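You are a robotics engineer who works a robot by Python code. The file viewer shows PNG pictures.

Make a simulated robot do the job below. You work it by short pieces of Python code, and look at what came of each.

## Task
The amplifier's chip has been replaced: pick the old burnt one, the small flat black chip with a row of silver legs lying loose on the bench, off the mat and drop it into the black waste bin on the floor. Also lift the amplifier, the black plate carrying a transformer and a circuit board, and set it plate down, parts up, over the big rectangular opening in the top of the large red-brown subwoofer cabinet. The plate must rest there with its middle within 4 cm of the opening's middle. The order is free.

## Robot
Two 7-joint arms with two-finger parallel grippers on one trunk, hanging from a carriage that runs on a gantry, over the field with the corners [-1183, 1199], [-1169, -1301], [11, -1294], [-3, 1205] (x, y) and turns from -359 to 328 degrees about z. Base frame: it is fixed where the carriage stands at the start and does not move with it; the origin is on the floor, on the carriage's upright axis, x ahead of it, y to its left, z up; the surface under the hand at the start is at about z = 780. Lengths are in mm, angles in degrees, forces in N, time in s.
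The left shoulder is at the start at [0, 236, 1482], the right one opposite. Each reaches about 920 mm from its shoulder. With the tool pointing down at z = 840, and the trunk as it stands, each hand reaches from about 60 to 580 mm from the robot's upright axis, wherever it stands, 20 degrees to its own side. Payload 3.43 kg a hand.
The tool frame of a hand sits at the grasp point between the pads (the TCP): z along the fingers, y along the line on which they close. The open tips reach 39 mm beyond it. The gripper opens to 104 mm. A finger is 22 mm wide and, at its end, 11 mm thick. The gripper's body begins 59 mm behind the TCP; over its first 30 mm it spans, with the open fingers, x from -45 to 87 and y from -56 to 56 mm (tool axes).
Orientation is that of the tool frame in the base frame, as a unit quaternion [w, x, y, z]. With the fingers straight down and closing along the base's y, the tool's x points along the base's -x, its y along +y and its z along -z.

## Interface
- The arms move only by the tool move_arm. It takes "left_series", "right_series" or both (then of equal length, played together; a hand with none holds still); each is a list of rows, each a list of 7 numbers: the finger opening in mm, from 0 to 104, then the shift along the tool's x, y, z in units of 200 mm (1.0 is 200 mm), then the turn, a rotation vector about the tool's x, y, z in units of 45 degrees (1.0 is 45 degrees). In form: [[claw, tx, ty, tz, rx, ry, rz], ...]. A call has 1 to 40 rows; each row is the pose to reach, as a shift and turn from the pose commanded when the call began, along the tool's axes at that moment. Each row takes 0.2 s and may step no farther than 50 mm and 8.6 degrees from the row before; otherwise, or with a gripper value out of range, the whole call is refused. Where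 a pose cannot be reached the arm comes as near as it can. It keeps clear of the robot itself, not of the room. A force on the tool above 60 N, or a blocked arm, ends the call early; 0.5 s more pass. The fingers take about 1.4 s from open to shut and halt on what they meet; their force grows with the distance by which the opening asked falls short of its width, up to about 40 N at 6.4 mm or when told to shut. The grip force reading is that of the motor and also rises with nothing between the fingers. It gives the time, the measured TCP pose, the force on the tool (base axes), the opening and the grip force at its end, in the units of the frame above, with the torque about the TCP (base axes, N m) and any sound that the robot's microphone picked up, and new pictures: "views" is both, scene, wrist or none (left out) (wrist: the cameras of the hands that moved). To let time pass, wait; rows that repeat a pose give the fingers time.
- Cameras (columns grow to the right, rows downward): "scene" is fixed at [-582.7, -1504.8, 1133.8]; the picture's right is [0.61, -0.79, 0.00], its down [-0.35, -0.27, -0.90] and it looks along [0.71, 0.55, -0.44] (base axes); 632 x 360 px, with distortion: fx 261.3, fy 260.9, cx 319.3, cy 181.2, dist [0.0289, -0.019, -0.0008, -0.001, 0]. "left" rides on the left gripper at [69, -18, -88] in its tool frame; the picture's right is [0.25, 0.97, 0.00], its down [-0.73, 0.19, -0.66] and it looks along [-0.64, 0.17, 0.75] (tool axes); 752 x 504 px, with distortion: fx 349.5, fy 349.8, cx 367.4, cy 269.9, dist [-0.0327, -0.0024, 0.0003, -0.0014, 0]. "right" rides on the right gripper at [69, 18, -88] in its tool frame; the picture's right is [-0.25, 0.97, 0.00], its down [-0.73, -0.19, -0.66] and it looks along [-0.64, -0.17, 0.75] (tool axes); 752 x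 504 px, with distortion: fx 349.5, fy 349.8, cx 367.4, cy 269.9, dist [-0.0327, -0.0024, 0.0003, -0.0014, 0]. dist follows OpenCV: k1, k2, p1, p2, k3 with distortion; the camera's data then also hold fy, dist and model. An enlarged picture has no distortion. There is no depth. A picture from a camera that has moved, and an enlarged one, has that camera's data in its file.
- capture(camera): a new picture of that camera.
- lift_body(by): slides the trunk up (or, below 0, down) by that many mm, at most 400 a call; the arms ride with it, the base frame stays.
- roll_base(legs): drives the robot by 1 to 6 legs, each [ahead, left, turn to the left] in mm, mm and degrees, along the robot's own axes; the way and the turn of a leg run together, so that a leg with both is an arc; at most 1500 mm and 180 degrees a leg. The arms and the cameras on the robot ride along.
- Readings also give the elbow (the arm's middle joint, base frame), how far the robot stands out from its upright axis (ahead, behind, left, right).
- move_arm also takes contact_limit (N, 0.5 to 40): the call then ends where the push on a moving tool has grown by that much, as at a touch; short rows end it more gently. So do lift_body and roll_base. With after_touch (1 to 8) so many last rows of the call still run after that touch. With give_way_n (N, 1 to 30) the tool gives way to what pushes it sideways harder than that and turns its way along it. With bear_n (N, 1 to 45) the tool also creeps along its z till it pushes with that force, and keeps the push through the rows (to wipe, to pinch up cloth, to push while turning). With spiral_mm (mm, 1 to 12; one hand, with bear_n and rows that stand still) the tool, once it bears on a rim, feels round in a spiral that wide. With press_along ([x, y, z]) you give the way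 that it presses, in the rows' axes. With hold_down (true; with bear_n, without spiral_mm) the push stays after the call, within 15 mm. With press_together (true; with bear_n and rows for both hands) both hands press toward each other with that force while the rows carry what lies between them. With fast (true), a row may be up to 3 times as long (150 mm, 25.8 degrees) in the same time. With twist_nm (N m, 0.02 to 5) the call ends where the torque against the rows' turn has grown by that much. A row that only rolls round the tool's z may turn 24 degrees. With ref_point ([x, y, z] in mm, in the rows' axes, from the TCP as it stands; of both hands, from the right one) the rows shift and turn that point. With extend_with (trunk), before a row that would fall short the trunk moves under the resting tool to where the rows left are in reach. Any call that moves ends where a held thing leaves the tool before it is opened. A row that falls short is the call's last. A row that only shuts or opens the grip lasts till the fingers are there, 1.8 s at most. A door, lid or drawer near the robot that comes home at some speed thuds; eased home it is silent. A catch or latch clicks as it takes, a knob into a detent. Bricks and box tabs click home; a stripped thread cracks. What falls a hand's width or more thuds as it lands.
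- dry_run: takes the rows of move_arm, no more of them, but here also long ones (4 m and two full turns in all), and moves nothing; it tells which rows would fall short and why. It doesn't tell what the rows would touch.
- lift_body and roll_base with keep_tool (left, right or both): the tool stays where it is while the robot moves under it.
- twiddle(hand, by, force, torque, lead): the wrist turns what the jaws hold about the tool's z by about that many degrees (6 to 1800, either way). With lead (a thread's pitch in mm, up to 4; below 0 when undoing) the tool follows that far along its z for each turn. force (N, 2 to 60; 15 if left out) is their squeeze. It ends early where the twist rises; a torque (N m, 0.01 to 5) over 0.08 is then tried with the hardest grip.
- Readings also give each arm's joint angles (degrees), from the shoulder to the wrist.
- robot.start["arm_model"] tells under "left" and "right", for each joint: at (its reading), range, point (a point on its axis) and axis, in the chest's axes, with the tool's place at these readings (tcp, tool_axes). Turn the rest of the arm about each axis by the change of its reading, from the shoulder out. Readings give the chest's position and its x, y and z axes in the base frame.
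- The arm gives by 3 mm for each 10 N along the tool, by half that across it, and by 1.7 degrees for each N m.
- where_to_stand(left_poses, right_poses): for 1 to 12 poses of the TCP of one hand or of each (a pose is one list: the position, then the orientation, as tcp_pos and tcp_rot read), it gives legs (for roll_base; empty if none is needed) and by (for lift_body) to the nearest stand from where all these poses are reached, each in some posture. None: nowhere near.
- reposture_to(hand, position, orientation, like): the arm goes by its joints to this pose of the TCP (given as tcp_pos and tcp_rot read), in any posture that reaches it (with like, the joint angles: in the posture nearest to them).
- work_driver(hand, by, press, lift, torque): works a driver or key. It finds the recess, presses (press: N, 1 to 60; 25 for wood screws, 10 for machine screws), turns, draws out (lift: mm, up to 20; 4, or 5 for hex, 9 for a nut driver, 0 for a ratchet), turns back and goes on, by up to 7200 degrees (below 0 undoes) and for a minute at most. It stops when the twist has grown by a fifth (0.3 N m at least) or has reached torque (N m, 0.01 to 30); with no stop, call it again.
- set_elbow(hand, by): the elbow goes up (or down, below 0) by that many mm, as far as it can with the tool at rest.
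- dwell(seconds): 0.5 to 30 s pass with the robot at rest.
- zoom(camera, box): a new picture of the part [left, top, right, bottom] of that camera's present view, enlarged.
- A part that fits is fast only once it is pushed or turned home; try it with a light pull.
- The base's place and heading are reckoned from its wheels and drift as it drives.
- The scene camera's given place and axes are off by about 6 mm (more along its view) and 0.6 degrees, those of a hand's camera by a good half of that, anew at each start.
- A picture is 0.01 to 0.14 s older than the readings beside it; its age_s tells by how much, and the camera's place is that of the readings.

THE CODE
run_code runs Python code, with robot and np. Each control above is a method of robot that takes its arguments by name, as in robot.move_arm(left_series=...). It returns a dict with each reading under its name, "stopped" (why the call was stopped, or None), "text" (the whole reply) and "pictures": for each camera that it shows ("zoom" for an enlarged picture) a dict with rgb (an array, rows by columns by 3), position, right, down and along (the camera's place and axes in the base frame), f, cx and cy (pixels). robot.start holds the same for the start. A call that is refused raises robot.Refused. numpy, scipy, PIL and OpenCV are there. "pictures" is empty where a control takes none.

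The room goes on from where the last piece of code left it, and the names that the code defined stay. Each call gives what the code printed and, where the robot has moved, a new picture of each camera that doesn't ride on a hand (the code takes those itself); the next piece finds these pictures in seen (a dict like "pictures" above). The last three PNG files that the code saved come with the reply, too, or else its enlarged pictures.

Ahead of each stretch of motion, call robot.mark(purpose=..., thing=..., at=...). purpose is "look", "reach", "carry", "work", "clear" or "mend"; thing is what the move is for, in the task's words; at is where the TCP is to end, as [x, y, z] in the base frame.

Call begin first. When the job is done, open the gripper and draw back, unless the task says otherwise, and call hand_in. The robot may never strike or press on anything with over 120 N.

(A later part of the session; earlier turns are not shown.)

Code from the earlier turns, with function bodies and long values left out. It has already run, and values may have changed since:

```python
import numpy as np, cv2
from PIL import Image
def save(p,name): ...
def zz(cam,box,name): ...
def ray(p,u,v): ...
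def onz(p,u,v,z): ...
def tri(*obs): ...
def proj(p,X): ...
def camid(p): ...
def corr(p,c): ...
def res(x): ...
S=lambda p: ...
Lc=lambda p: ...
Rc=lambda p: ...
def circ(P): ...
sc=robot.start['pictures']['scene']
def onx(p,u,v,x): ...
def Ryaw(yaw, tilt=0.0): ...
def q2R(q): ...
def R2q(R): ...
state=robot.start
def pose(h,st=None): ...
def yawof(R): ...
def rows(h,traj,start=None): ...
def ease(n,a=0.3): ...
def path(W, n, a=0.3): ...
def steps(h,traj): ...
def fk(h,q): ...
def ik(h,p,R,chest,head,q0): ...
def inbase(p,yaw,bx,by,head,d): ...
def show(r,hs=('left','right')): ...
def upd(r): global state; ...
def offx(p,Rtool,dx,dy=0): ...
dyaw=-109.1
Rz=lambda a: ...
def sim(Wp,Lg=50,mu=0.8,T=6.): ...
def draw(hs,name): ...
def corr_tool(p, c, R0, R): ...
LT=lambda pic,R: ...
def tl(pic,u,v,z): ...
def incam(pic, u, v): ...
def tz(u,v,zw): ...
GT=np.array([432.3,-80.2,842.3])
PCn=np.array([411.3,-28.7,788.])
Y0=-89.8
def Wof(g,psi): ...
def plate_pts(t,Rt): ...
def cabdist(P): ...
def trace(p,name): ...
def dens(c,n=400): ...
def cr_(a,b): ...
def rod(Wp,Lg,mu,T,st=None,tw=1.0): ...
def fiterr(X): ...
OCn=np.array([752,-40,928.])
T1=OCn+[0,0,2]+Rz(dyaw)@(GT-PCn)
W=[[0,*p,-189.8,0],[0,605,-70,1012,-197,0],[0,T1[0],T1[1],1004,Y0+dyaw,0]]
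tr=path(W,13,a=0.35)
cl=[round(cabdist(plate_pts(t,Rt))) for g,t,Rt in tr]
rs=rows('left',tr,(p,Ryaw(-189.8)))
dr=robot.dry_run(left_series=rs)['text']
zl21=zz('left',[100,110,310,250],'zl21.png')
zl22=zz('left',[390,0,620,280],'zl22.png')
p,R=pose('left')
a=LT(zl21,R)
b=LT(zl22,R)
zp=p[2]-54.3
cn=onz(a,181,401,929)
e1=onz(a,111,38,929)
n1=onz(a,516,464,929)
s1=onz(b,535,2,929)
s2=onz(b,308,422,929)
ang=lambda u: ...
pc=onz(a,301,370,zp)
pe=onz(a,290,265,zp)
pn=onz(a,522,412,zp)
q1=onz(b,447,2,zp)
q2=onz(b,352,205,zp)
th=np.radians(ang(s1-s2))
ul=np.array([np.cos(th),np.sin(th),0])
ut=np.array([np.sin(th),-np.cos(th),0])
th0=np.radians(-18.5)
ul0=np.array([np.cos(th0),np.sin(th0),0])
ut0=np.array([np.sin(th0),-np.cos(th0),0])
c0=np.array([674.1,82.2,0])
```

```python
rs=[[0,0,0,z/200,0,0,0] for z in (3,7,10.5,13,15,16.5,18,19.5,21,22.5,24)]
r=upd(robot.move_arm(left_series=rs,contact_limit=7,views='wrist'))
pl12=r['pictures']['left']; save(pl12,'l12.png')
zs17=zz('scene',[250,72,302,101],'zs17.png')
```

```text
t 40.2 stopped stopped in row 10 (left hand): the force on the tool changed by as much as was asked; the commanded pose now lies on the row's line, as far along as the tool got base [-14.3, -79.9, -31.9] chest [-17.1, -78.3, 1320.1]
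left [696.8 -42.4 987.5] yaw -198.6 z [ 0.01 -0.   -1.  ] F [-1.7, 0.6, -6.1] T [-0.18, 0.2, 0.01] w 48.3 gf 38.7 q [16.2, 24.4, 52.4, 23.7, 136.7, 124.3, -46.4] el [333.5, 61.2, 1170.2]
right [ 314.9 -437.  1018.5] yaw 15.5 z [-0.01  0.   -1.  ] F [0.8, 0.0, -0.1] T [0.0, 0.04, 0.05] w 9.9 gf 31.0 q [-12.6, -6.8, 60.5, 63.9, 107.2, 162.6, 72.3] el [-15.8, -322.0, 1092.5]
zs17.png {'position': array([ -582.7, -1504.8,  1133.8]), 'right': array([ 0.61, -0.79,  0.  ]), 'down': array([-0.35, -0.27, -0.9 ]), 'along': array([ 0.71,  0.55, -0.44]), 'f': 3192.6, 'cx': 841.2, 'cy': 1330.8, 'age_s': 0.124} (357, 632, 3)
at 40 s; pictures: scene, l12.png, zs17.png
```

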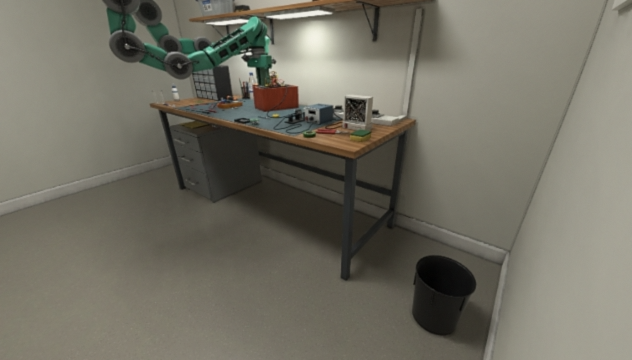

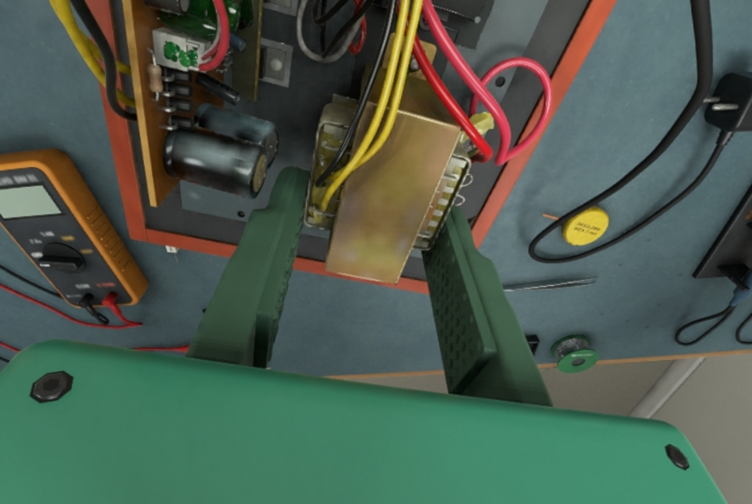

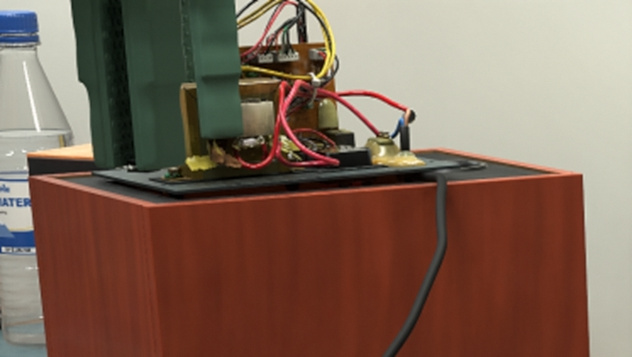

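```python
rs=[[0,0,0,z/200,0,t/45,0] for z,t in ((0.8,0.5),(1.6,1.0),(2.4,1.3),(3.2,1.4),(4.0,1.4),(4.8,1.4))]
r=upd(robot.move_arm(left_series=rs,contact_limit=8,views='wrist'))
zs17=zz('scene',[250,72,302,101],'zs17.png')
```

```text
t 41.7 stopped None base [-14.3, -79.9, -31.9] chest [-17.3, -78.2, 1320.2]
left [696.4 -42.4 985.7] yaw -198.9 z [ 0.03 -0.01 -1.  ] F [-0.9, 0.7, -3.1] T [-0.17, 0.13, 0.01] w 48.3 gf 39.0 q [16.3, 22.6, 52.9, 25.4, 137.7, 123.0, -45.9] el [328.4, 60.0, 1165.7]
right [ 314.7 -436.8 1018.2] yaw 15.5 z [-0.01  0.   -1.  ] F [-0.3, 0.2, 0.3] T [0.01, 0.05, -0.01] w 9.9 gf 30.5 q [-12.6, -6.8, 60.4, 63.9, 107.2, 162.5, 72.3] el [-15.8, -322.0, 1092.5]
zs17.png {'position': array([ -582.7, -1504.8,  1133.8]), 'right': array([ 0.61, -0.79,  0.  ]), 'down': array([-0.35, -0.27, -0.9 ]), 'along': array([ 0.71,  0.55, -0.44]), 'f': 3192.6, 'cx': 841.2, 'cy': 1330.8, 'age_s': 0.13} (357, 632, 3)
at 42 s; pictures: scene, zs17.png
```

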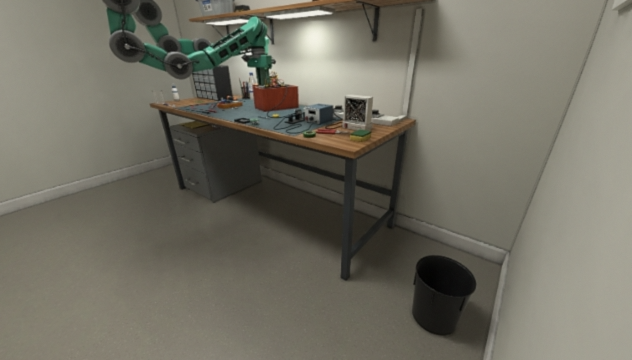

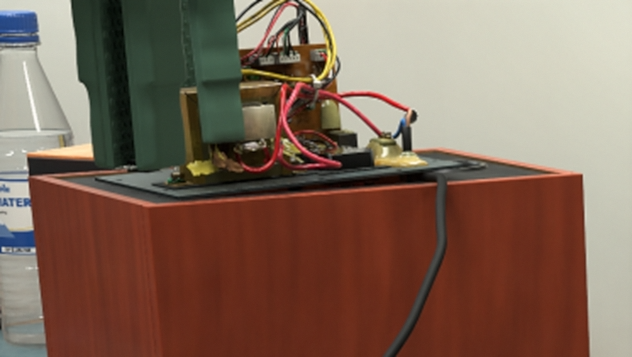

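```python
robot.mark(purpose='clear',thing='amplifier',at=[695,-42,1040])
rs=[[57,0,0,0,0,0,0],[57,-0.5/200,0.5/200,-1.5/200,0,0,0]]+[[57,-1.2/200,1.0/200,-z/200,0,0,0] for z in (5,12,24,38,49,54)]
r=upd(robot.move_arm(left_series=rs,views='wrist'))
pl13=r['pictures']['left']; save(pl13,'l13.png')
zs18=zz('scene',[250,72,302,101],'zs18.png')
zl23=zz('left',[160,0,560,268],'zl23.png')
print('extractor',onz(S(sc),345,128,780),onz(S(sc),365,131,780),'sponge',onz(S(sc),360,141,780))
```

```text
t 45.4 stopped None base [-14.3, -79.9, -31.9] chest [-17.0, -78.3, 1320.1]
left [ 694.2  -43.2 1037.6] yaw -198.9 z [ 0.02 -0.   -1.  ] F [0.3, -0.6, -0.6] T [0.0, -0.04, -0.02] w 57.1 gf 0.1 q [16.1, 23.8, 58.6, 23.2, 132.0, 131.4, -50.9] el [331.1, 59.8, 1188.4]
right [ 315.1 -436.8 1018.3] yaw 15.5 z [-0.01  0.   -1.  ] F [-0.6, 0.4, -0.9] T [-0.02, -0.01, 0.01] w 9.9 gf 31.1 q [-12.5, -6.8, 60.5, 63.9, 107.2, 162.6, 72.3] el [-15.8, -322.0, 1092.5]
zs18.png {'position': array([ -582.7, -1504.8,  1133.8]), 'right': array([ 0.61, -0.79,  0.  ]), 'down': array([-0.35, -0.27, -0.9 ]), 'along': array([ 0.71,  0.55, -0.44]), 'f': 3192.6, 'cx': 841.2, 'cy': 1330.8, 'age_s': 0.108} (357, 632, 3)
zl23.png {'position': array([ 763.9,  -47.1, 1128.3]), 'right': array([-0.07, -1.  ,  0.  ]), 'down': array([-0.77,  0.06,  0.64]), 'along': array([-0.64,  0.04, -0.77]), 'f': 633.0, 'cx': 388.6, 'cy': 506.8, 'age_s': 0.103} (503, 752, 3)
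extractor [ 586.74 -760.63  780.  ] [ 597.39 -875.24  780.  ] sponge [ 432.24 -941.8   780.  ]
at 45 s; pictures: scene, l13.png, zs18.png, zl23.png
```

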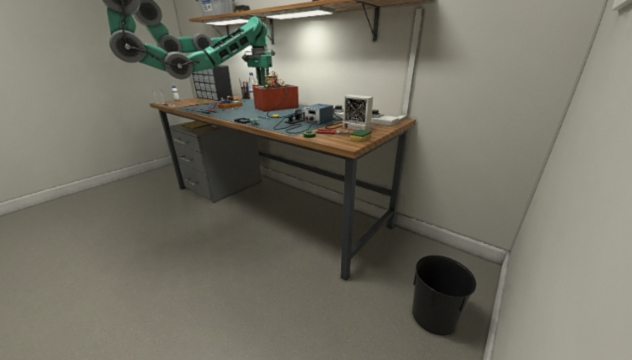

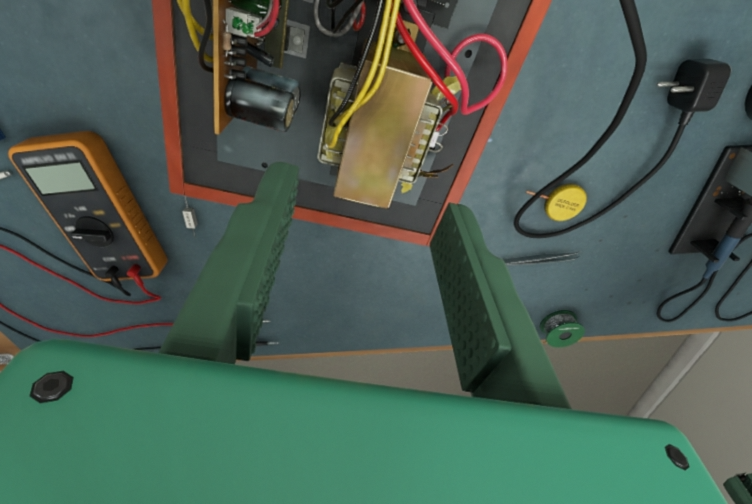

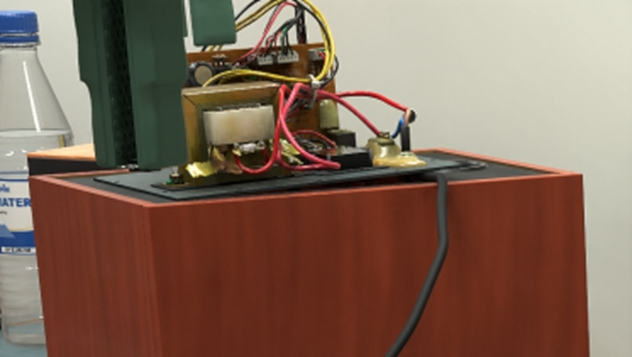

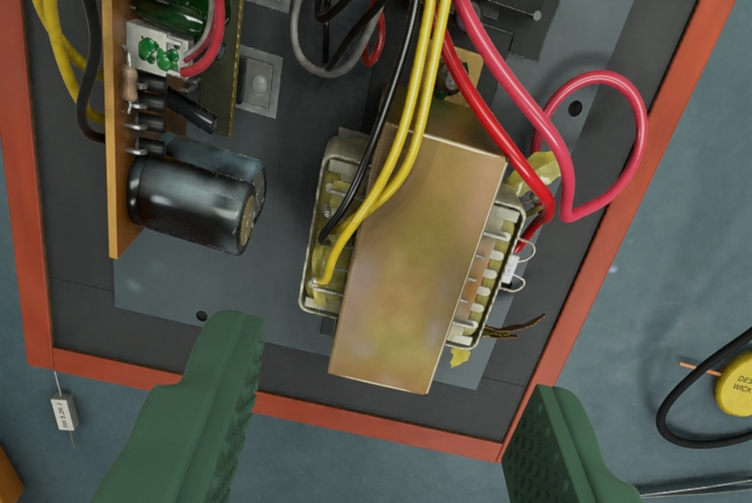

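```python
p,R=pose('left'); a=LT(zl23,R)
c1=onz(a,27,366,929); c2=onz(a,500,463,929); k1=onz(a,115,308,930); k2=onz(a,476,391,930)
ut=(c2-c1)/np.linalg.norm(c2-c1); ul=np.array([-ut[1],ut[0],0]); print('cab width',np.linalg.norm(c2-c1),'plate corners',[((k-c1)@ul,(k-c1)@ut) for k in (k1,k2)])
mid=(k1+k2)/2; n=(k2-k1)/np.linalg.norm(k2-k1); mid=mid+88*np.array([-n[1],n[0],0]); print('plate middle (along, across)',(mid-c1)@ul,(mid-c1)@ut,'opening 113.4, 90.3')
tr=path([[57,*p,-198.9,1.3],[57,600,-75,1040,-198.9,0.7],[57,392,-160,1005,-198.9,0]],11,a=0.35)
print(steps('left',tr)); rs=rows('left',tr); dr=robot.dry_run(left_series=rs)['text']; print(dr)
if 'every row' in dr:
    robot.mark(purpose='clear',thing='amplifier',at=[392,-160,1005])
    r=upd(robot.move_arm(left_series=rs,views='none'))
def leg(ch,h0,tx,ty,h1):
    th=np.radians(h1-h0); V=np.array([[np.sin(th),-(1-np.cos(th))],[1-np.cos(th),np.sin(th)]])/th
    return np.linalg.solve(Rz(h0)[:2,:2]@V,np.array([tx,ty])-np.array(ch[:2]))
al=leg(state['robot x, y, heading'],-31.9,-8,-1230,-10); print(al)
# check the drop pose as seen from the present stand
pR,RR=pose('right'); ch=np.array(state['chest position'])
rel=Rz(10)@np.array([424+8,-1406+1230,0]); tgt=ch*[1,1,0]+Rz(-31.9)@rel+[0,0,330+320]; print(rel,tgt)
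print(robot.dry_run(right_series=rows('right',path([[0,*pR,15.5,0],[0,*tgt,15.5,0]],12)))['text'])
print(ik('right',tgt,Ryaw(15.5),ch,-31.9,np.array(state['right_joint angles'])))
```

```text
cab width 173.99377324237167 plate corners [(np.float64(29.263665626952957), np.float64(30.57155017146218)), (np.float64(28.29420336671421), np.float64(154.3822696571822))]
plate middle (along, across) 116.7762368938933 93.16594608203954 opening 113.4, 90.3
[45.1  0.2]
every row is in reach
t 47.8 stopped None base [-14.3, -79.9, -31.9] chest [-16.2, -78.2, 1316.0]
left [ 392.6 -159.1 1005.8] yaw -198.8 z [ 0. -0. -1.] F [0.4, -0.5, -0.5] T [0.01, 0.0, -0.01] w 57.1 gf 0.0 q [-12.9, -39.6, 85.2, 67.7, 119.0, 149.0, -35.0] el [135.7, 95.7, 1105.8]
right [ 315.2 -436.8 1018.4] yaw 15.5 z [-0.01  0.   -1.  ] F [-0.4, 0.3, 0.2] T [-0.01, 0.0, 0.02] w 9.9 gf 31.0 q [-12.6, -7.0, 61.4, 63.3, 106.7, 163.1, 71.8] el [-12.1, -322.5, 1092.4]
[  419.66 -1078.37]
[456.   -98.31   0.  ] [ 318.98 -402.63  650.  ]
every row is in reach
(array([-16.8 ,   9.66,  18.66,  41.09, 156.41,  82.23, 125.82]), np.float64(0.005406682442716721), array([[-140.86, -278.47, 1418.8 ],
       [-140.86, -278.47, 1316.  ],
       [-114.66, -285.54, 1156.57],
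       [  -8.71, -314.16, 1032.03],
       [  87.53, -340.07,  954.56],
       [ 318.97, -402.53,  864.5 ],
       [ 318.96, -402.53,  794.5 ]]))
at 48 s; pictures: scene
```

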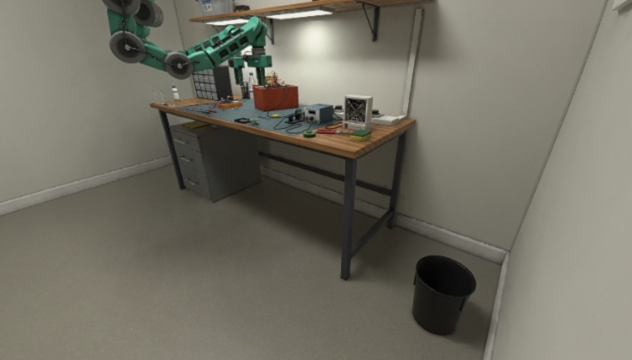

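```python
robot.mark(purpose='carry',thing='old burnt chip',at=[424,-1406,330])
r=upd(robot.roll_base(legs=[[float(al[0]),float(al[1]),21.9]]))
pr5=robot.capture(camera='right')['pictures']['right']; save(pr5,'r5.png')
pl14=robot.capture(camera='left')['pictures']['left']; save(pl14,'l14.png')
print(r['stands out'], proj(pr5,[424,-1406,263]))
```

```text
t 53.8 stopped None base [-16.8, -1233.6, -11.2] chest [-19.4, -1232.3, 1316.9]
left [  391.3 -1163.2  1005.3] yaw -177.9 z [ 0. -0. -1.] F [0.8, 0.2, -0.6] T [-0.01, -0.02, -0.01] w 57.1 gf 0.0 q [-12.9, -39.6, 85.3, 67.6, 119.0, 149.1, -35.1] el [63.3, -1016.3, 1103.8]
right [  419.4 -1450.4  1019.6] yaw 36.4 z [-0.  0. -1.] F [0.5, -0.5, 0.4] T [0.01, 0.0, 0.01] w 9.9 gf 31.5 q [-12.6, -7.0, 61.4, 63.3, 106.7, 163.1, 71.8] el [69.4, -1462.9, 1092.3]
[535.0, 184.0, 326.0, 320.0] [385.57  31.6 ]
at 54 s; pictures: scene, r5.png, l14.png
```

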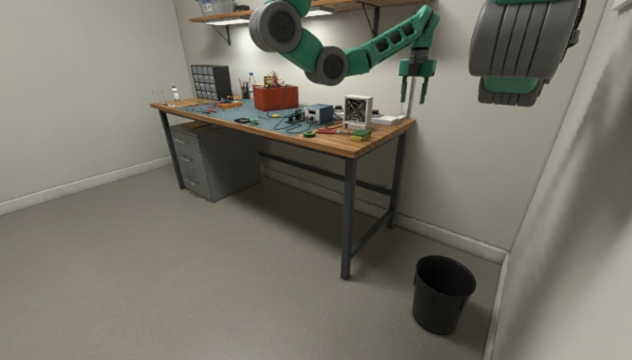

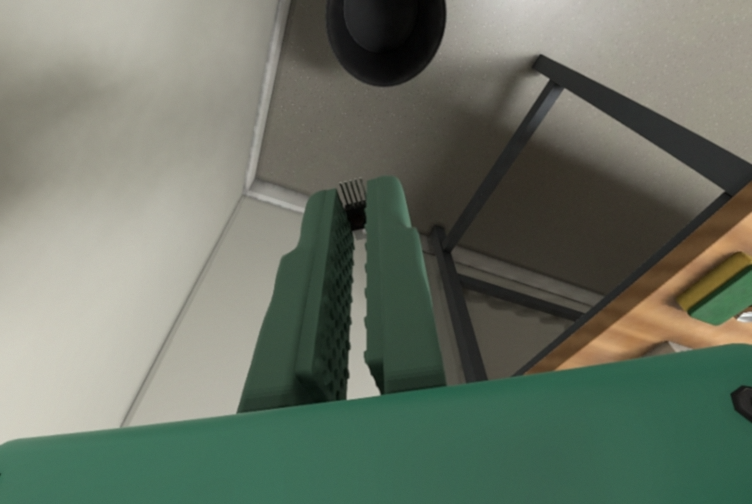

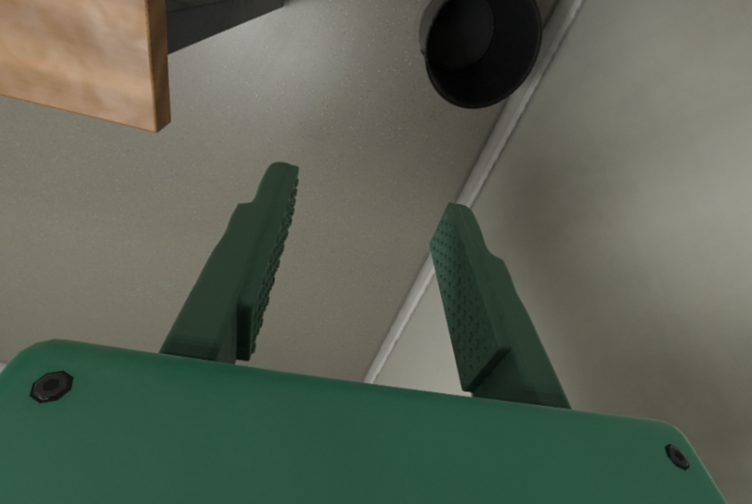

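```python
pR,RR=pose('right'); pL,RL=pose('left')
a=offx(pr5,RR,-6.5,-1); b=LT(pl14,RL)
for z in (250,263,280):
    print(z,circ([onz(a,u,v,z) for u,v in [(327,5),(328,35),(340,62),(362,81),(385,86),(412,79),(435,57),(446,25),(445,3)]]),circ([onz(b,u,v,z) for u,v in [(426,55),(431,82),(450,102),(475,108),(505,100),(530,74),(542,38),(537,5)]]))
print('bench corner',onz(b,157,132,778),onz(b,148,2,778),'wall',onz(a,262,150,0),onz(a,285,30,0))
print('left elbow',state['left_elbow'])
tgt=np.array([424,-1406,330+300.])
print(robot.dry_run(right_series=rows('right',path([[0,*pR,36.4,0],[0,*tgt,36.4,0]],12)))['text'])
```

```text
250 (array([  415.18, -1407.04]), np.float64(121.69449962707718)) (array([  414.61, -1412.27]), np.float64(120.57313467087936))
263 (array([  414.33, -1408.05]), np.float64(119.84739106869155)) (array([  415.34, -1408.11]), np.float64(118.71695675872175))
280 (array([  413.21, -1409.37]), np.float64(117.43194141542332)) (array([  416.29, -1402.67]), np.float64(116.28964718128232))
bench corner [ 302.92 -991.85  778.  ] [ 402.93 -992.42  778.  ] wall [  897.59 -1624.       0.  ] [  546.78 -1630.89     0.  ]
left elbow [63.3, -1016.3, 1103.8]
every row is in reach
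at 54 s; pictures: scene
```

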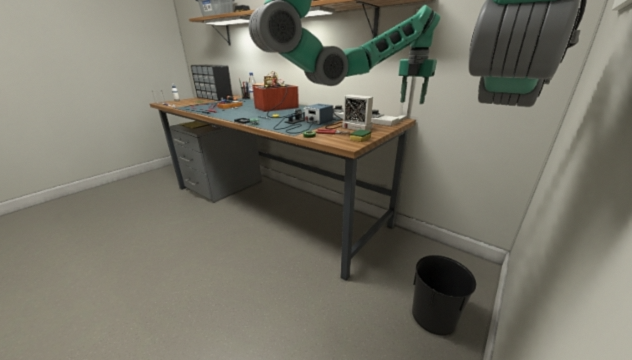

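```python
robot.mark(purpose='carry',thing='old burnt chip',at=[415,-1408,320])
r=upd(robot.lift_body(by=-310))
if not r['stopped']:
    pR,RR=pose('right')
    tr=path([[0,*pR,36.4,0],[0,415,-1408,320,36.4,0]],13,a=0.3); print(steps('right',tr)); rs=rows('right',tr); dr=robot.dry_run(right_series=rs)['text']; print(dr)
    if 'every row' in dr:
        r=upd(robot.move_arm(right_series=rs,views='wrist')); pr6=r['pictures']['right']; save(pr6,'r6.png')
        zs19=zz('scene',[380,215,520,345],'zs19.png')
```

```text
t 58.2 stopped None base [-16.8, -1233.8, -11.2] chest [-19.5, -1233.1, 1010.0]
left [  390.9 -1163.6   695.2] yaw -177.9 z [ 0. -0. -1.] F [0.0, 0.5, 0.3] T [0.02, -0.01, 0.01] w 57.1 gf 0.2 q [-12.8, -38.7, 83.3, 68.8, 118.7, 149.5, -35.5] el [62.0, -1021.3, 795.5]
right [  419.7 -1452.5   710.1] yaw 36.4 z [-0.  0. -1.] F [-0.4, -0.6, 0.2] T [0.01, -0.01, 0.03] w 9.9 gf 31.0 q [-12.5, -6.4, 59.2, 65.0, 106.2, 163.5, 71.3] el [69.1, -1462.3, 780.4]
[42.6  0.2]
every row is in reach
t 61.2 stopped None base [-16.8, -1233.8, -11.2] chest [-19.3, -1233.1, 1009.9]
left [  391.2 -1163.7   695. ] yaw -177.9 z [ 0. -0. -1.] F [0.4, -0.4, -0.1] T [0.01, 0.01, 0.02] w 57.1 gf 0.0 q [-12.8, -38.7, 83.2, 68.9, 118.8, 149.4, -35.4] el [62.0, -1021.3, 795.5]
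right [  414.8 -1407.    319.8] yaw 36.3 z [-0.  0. -1.] F [-0.7, 0.5, 0.2] T [-0.01, -0.03, 0.04] w 9.9 gf 31.6 q [-17.8, 21.9, -0.5, 44.3, 158.2, 77.8, 128.5] el [89.3, -1442.8, 720.7]
zs19.png {'position': array([ -582.7, -1504.8,  1133.8]), 'right': array([ 0.61, -0.79,  0.  ]), 'down': array([-0.35, -0.27, -0.9 ]), 'along': array([ 0.71,  0.55, -0.44]), 'f': 722.3, 'cx': -43.2, 'cy': -93.2, 'age_s': 0.132} (357, 632, 3)
at 61 s; pictures: scene, r6.png, zs19.png
```

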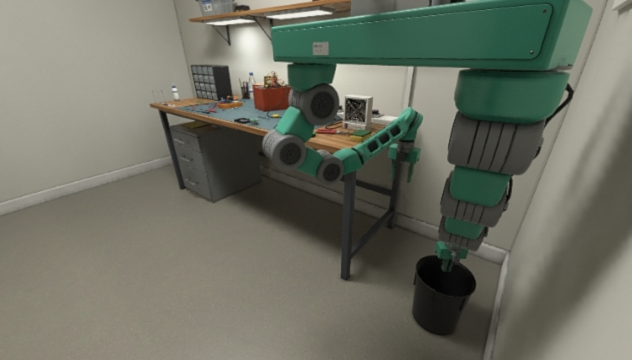

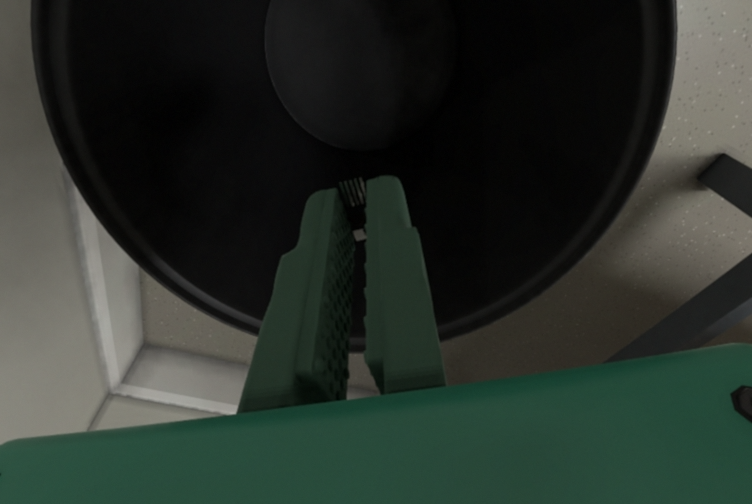

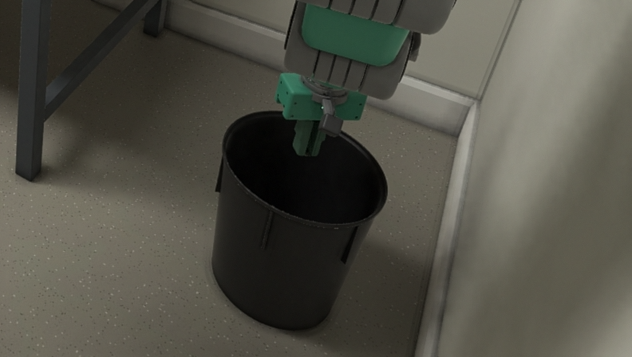

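```python
robot.mark(purpose='clear',thing='old burnt chip',at=[415,-1408,320])
r=upd(robot.move_arm(right_series=[[50,0,0,0,0,0,0]],views='wrist')); print([l for l in r['text'].split('\n') if 'sound' in l.lower() or 'hear' in l.lower()])
pr7=robot.capture(camera='right')['pictures']['right']; save(pr7,'r7.png')
zr16=zz('right',[240,0,480,160],'zr16.png')
Image.fromarray((255*(zr16['rgb']/255.)**0.55).astype(np.uint8)).save('zr16.png')
```

```text
t 62.4 stopped None base [-16.8, -1233.8, -11.2] chest [-19.4, -1233.0, 1009.9]
left [  391.  -1163.7   694.9] yaw -177.9 z [ 0. -0. -1.] F [0.5, 0.3, 0.3] T [-0.01, 0.02, 0.03] w 57.1 gf 0.1 q [-12.8, -38.7, 83.2, 68.9, 118.8, 149.4, -35.4] el [62.0, -1021.3, 795.5]
right [  414.6 -1407.    319.8] yaw 36.3 z [-0.  0. -1.] F [0.2, -0.2, 0.6] T [-0.03, -0.01, 0.01] w 49.6 gf 0.0 q [-17.8, 21.9, -0.5, 44.3, 158.2, 77.8, 128.5] el [89.3, -1442.8, 720.7]
['heard: thud']
zr16.png {'position': array([  347.6, -1433. ,   407.4]), 'right': array([-0.37,  0.93,  0.  ]), 'down': array([0.7 , 0.28, 0.66]), 'along': array([ 0.61,  0.24, -0.76]), 'f': 1053.3, 'cx': 397.4, 'cy': 835.4, 'age_s': 0.128} (503, 752, 3)
at 63 s; pictures: scene, r7.png, zr16.png
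```

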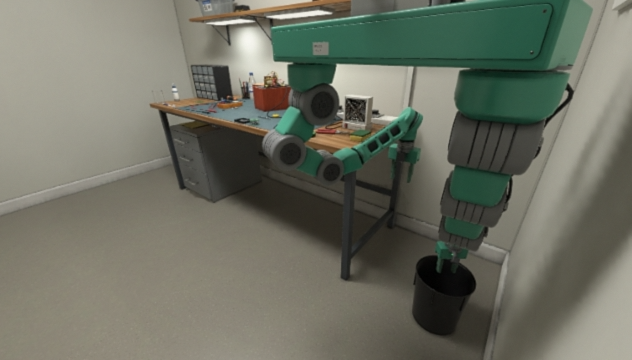

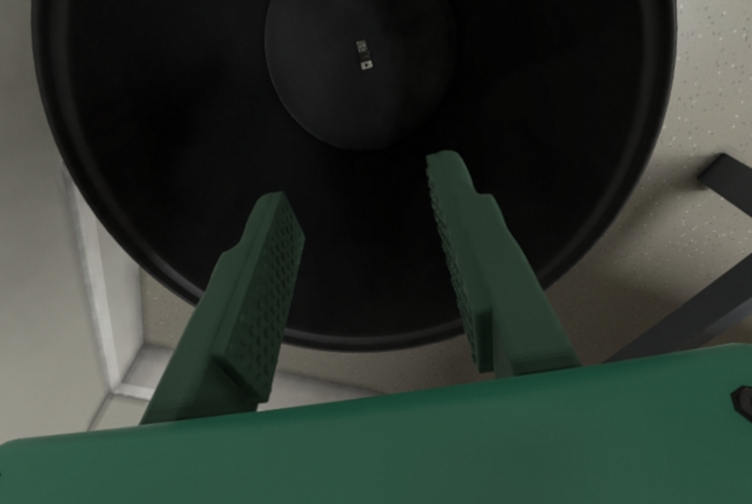

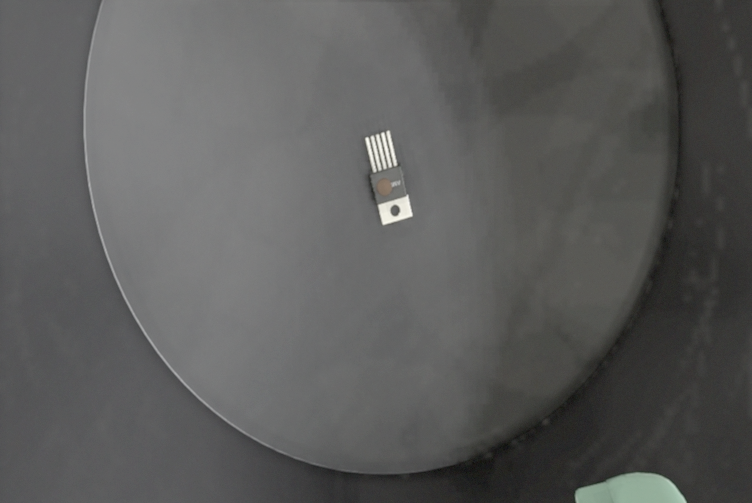

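```python
pR,RR=pose('right')
robot.mark(purpose='clear',thing='old burnt chip',at=[412,-1410,520])
tr=path([[50,*pR,36.3,0],[80,412,-1410,520,36.3,0]],8,a=0.35); print(steps('right',tr))
r=upd(robot.move_arm(right_series=rows('right',tr),views='none'))
ze1=zz('scene',[170,50,330,140],'ze1.png')
ze2=zz('scene',[245,68,305,124],'ze2.png')
ze3=zz('scene',[400,245,490,345],'ze3.png')
```

```text
[37.9  0.3]
t 65.1 stopped None base [-16.8, -1233.8, -11.2] chest [-19.5, -1233.0, 1009.9]
left [  391.  -1163.6   694.9] yaw -177.9 z [ 0. -0. -1.] F [0.3, 0.1, -0.8] T [0.04, -0.02, -0.01] w 57.1 gf 0.0 q [-12.8, -38.7, 83.2, 68.9, 118.8, 149.4, -35.4] el [62.0, -1021.3, 795.5]
right [  411.6 -1410.    520.3] yaw 36.4 z [ 0.  0. -1.] F [0.1, -0.3, 0.4] T [0.0, -0.02, -0.04] w 79.6 gf 0.0 q [-17.7, 1.1, 21.6, 76.1, 137.7, 122.1, 108.3] el [37.6, -1454.6, 715.8]
ze1.png {'position': array([ -582.7, -1504.8,  1133.8]), 'right': array([ 0.61, -0.79,  0.  ]), 'down': array([-0.35, -0.27, -0.9 ]), 'along': array([ 0.71,  0.55, -0.44]), 'f': 1041.3, 'cx': 589.1, 'cy': 520.0, 'age_s': 0.115} (357, 632, 3)
ze2.png {'position': array([ -582.7, -1504.8,  1133.8]), 'right': array([ 0.61, -0.79,  0.  ]), 'down': array([-0.35, -0.27, -0.9 ]), 'along': array([ 0.71,  0.55, -0.44]), 'f': 1679.0, 'cx': 598.9, 'cy': 724.0, 'age_s': 0.115} (357, 632, 3)
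ze3.png {'position': array([ -582.7, -1504.8,  1133.8]), 'right': array([ 0.61, -0.79,  0.  ]), 'down': array([-0.35, -0.27, -0.9 ]), 'along': array([ 0.71,  0.55, -0.44]), 'f': 940.7, 'cx': -133.5, 'cy': -228.9, 'age_s': 0.115} (357, 632, 3)
at 65 s; pictures: scene, ze1.png, ze2.png, ze3.png
```

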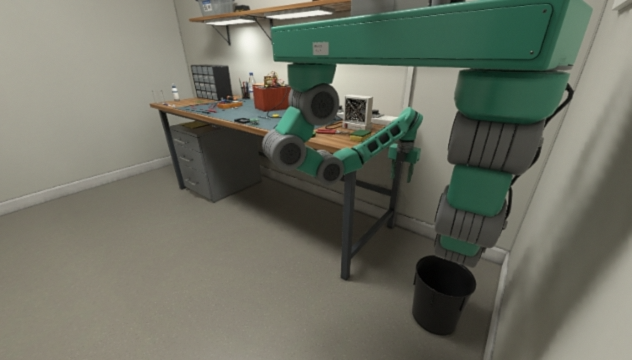

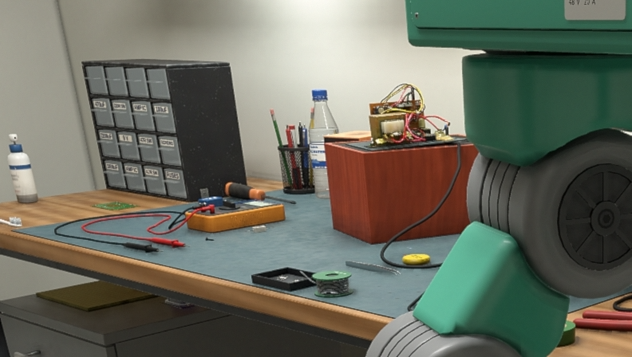

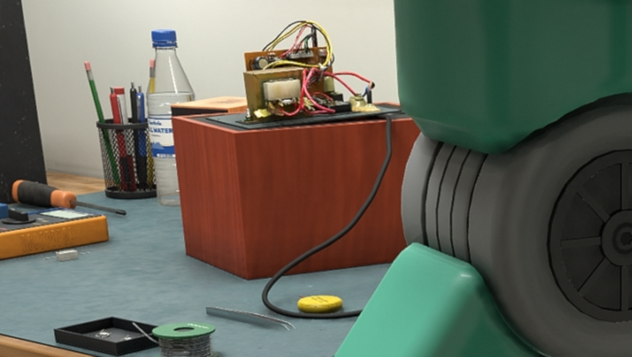

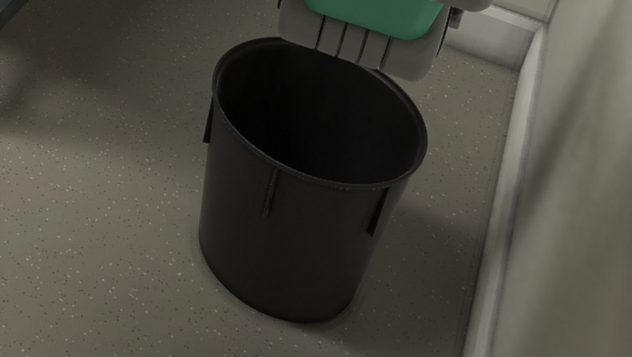

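Request:
hand_in()

```text
Handed in.
```

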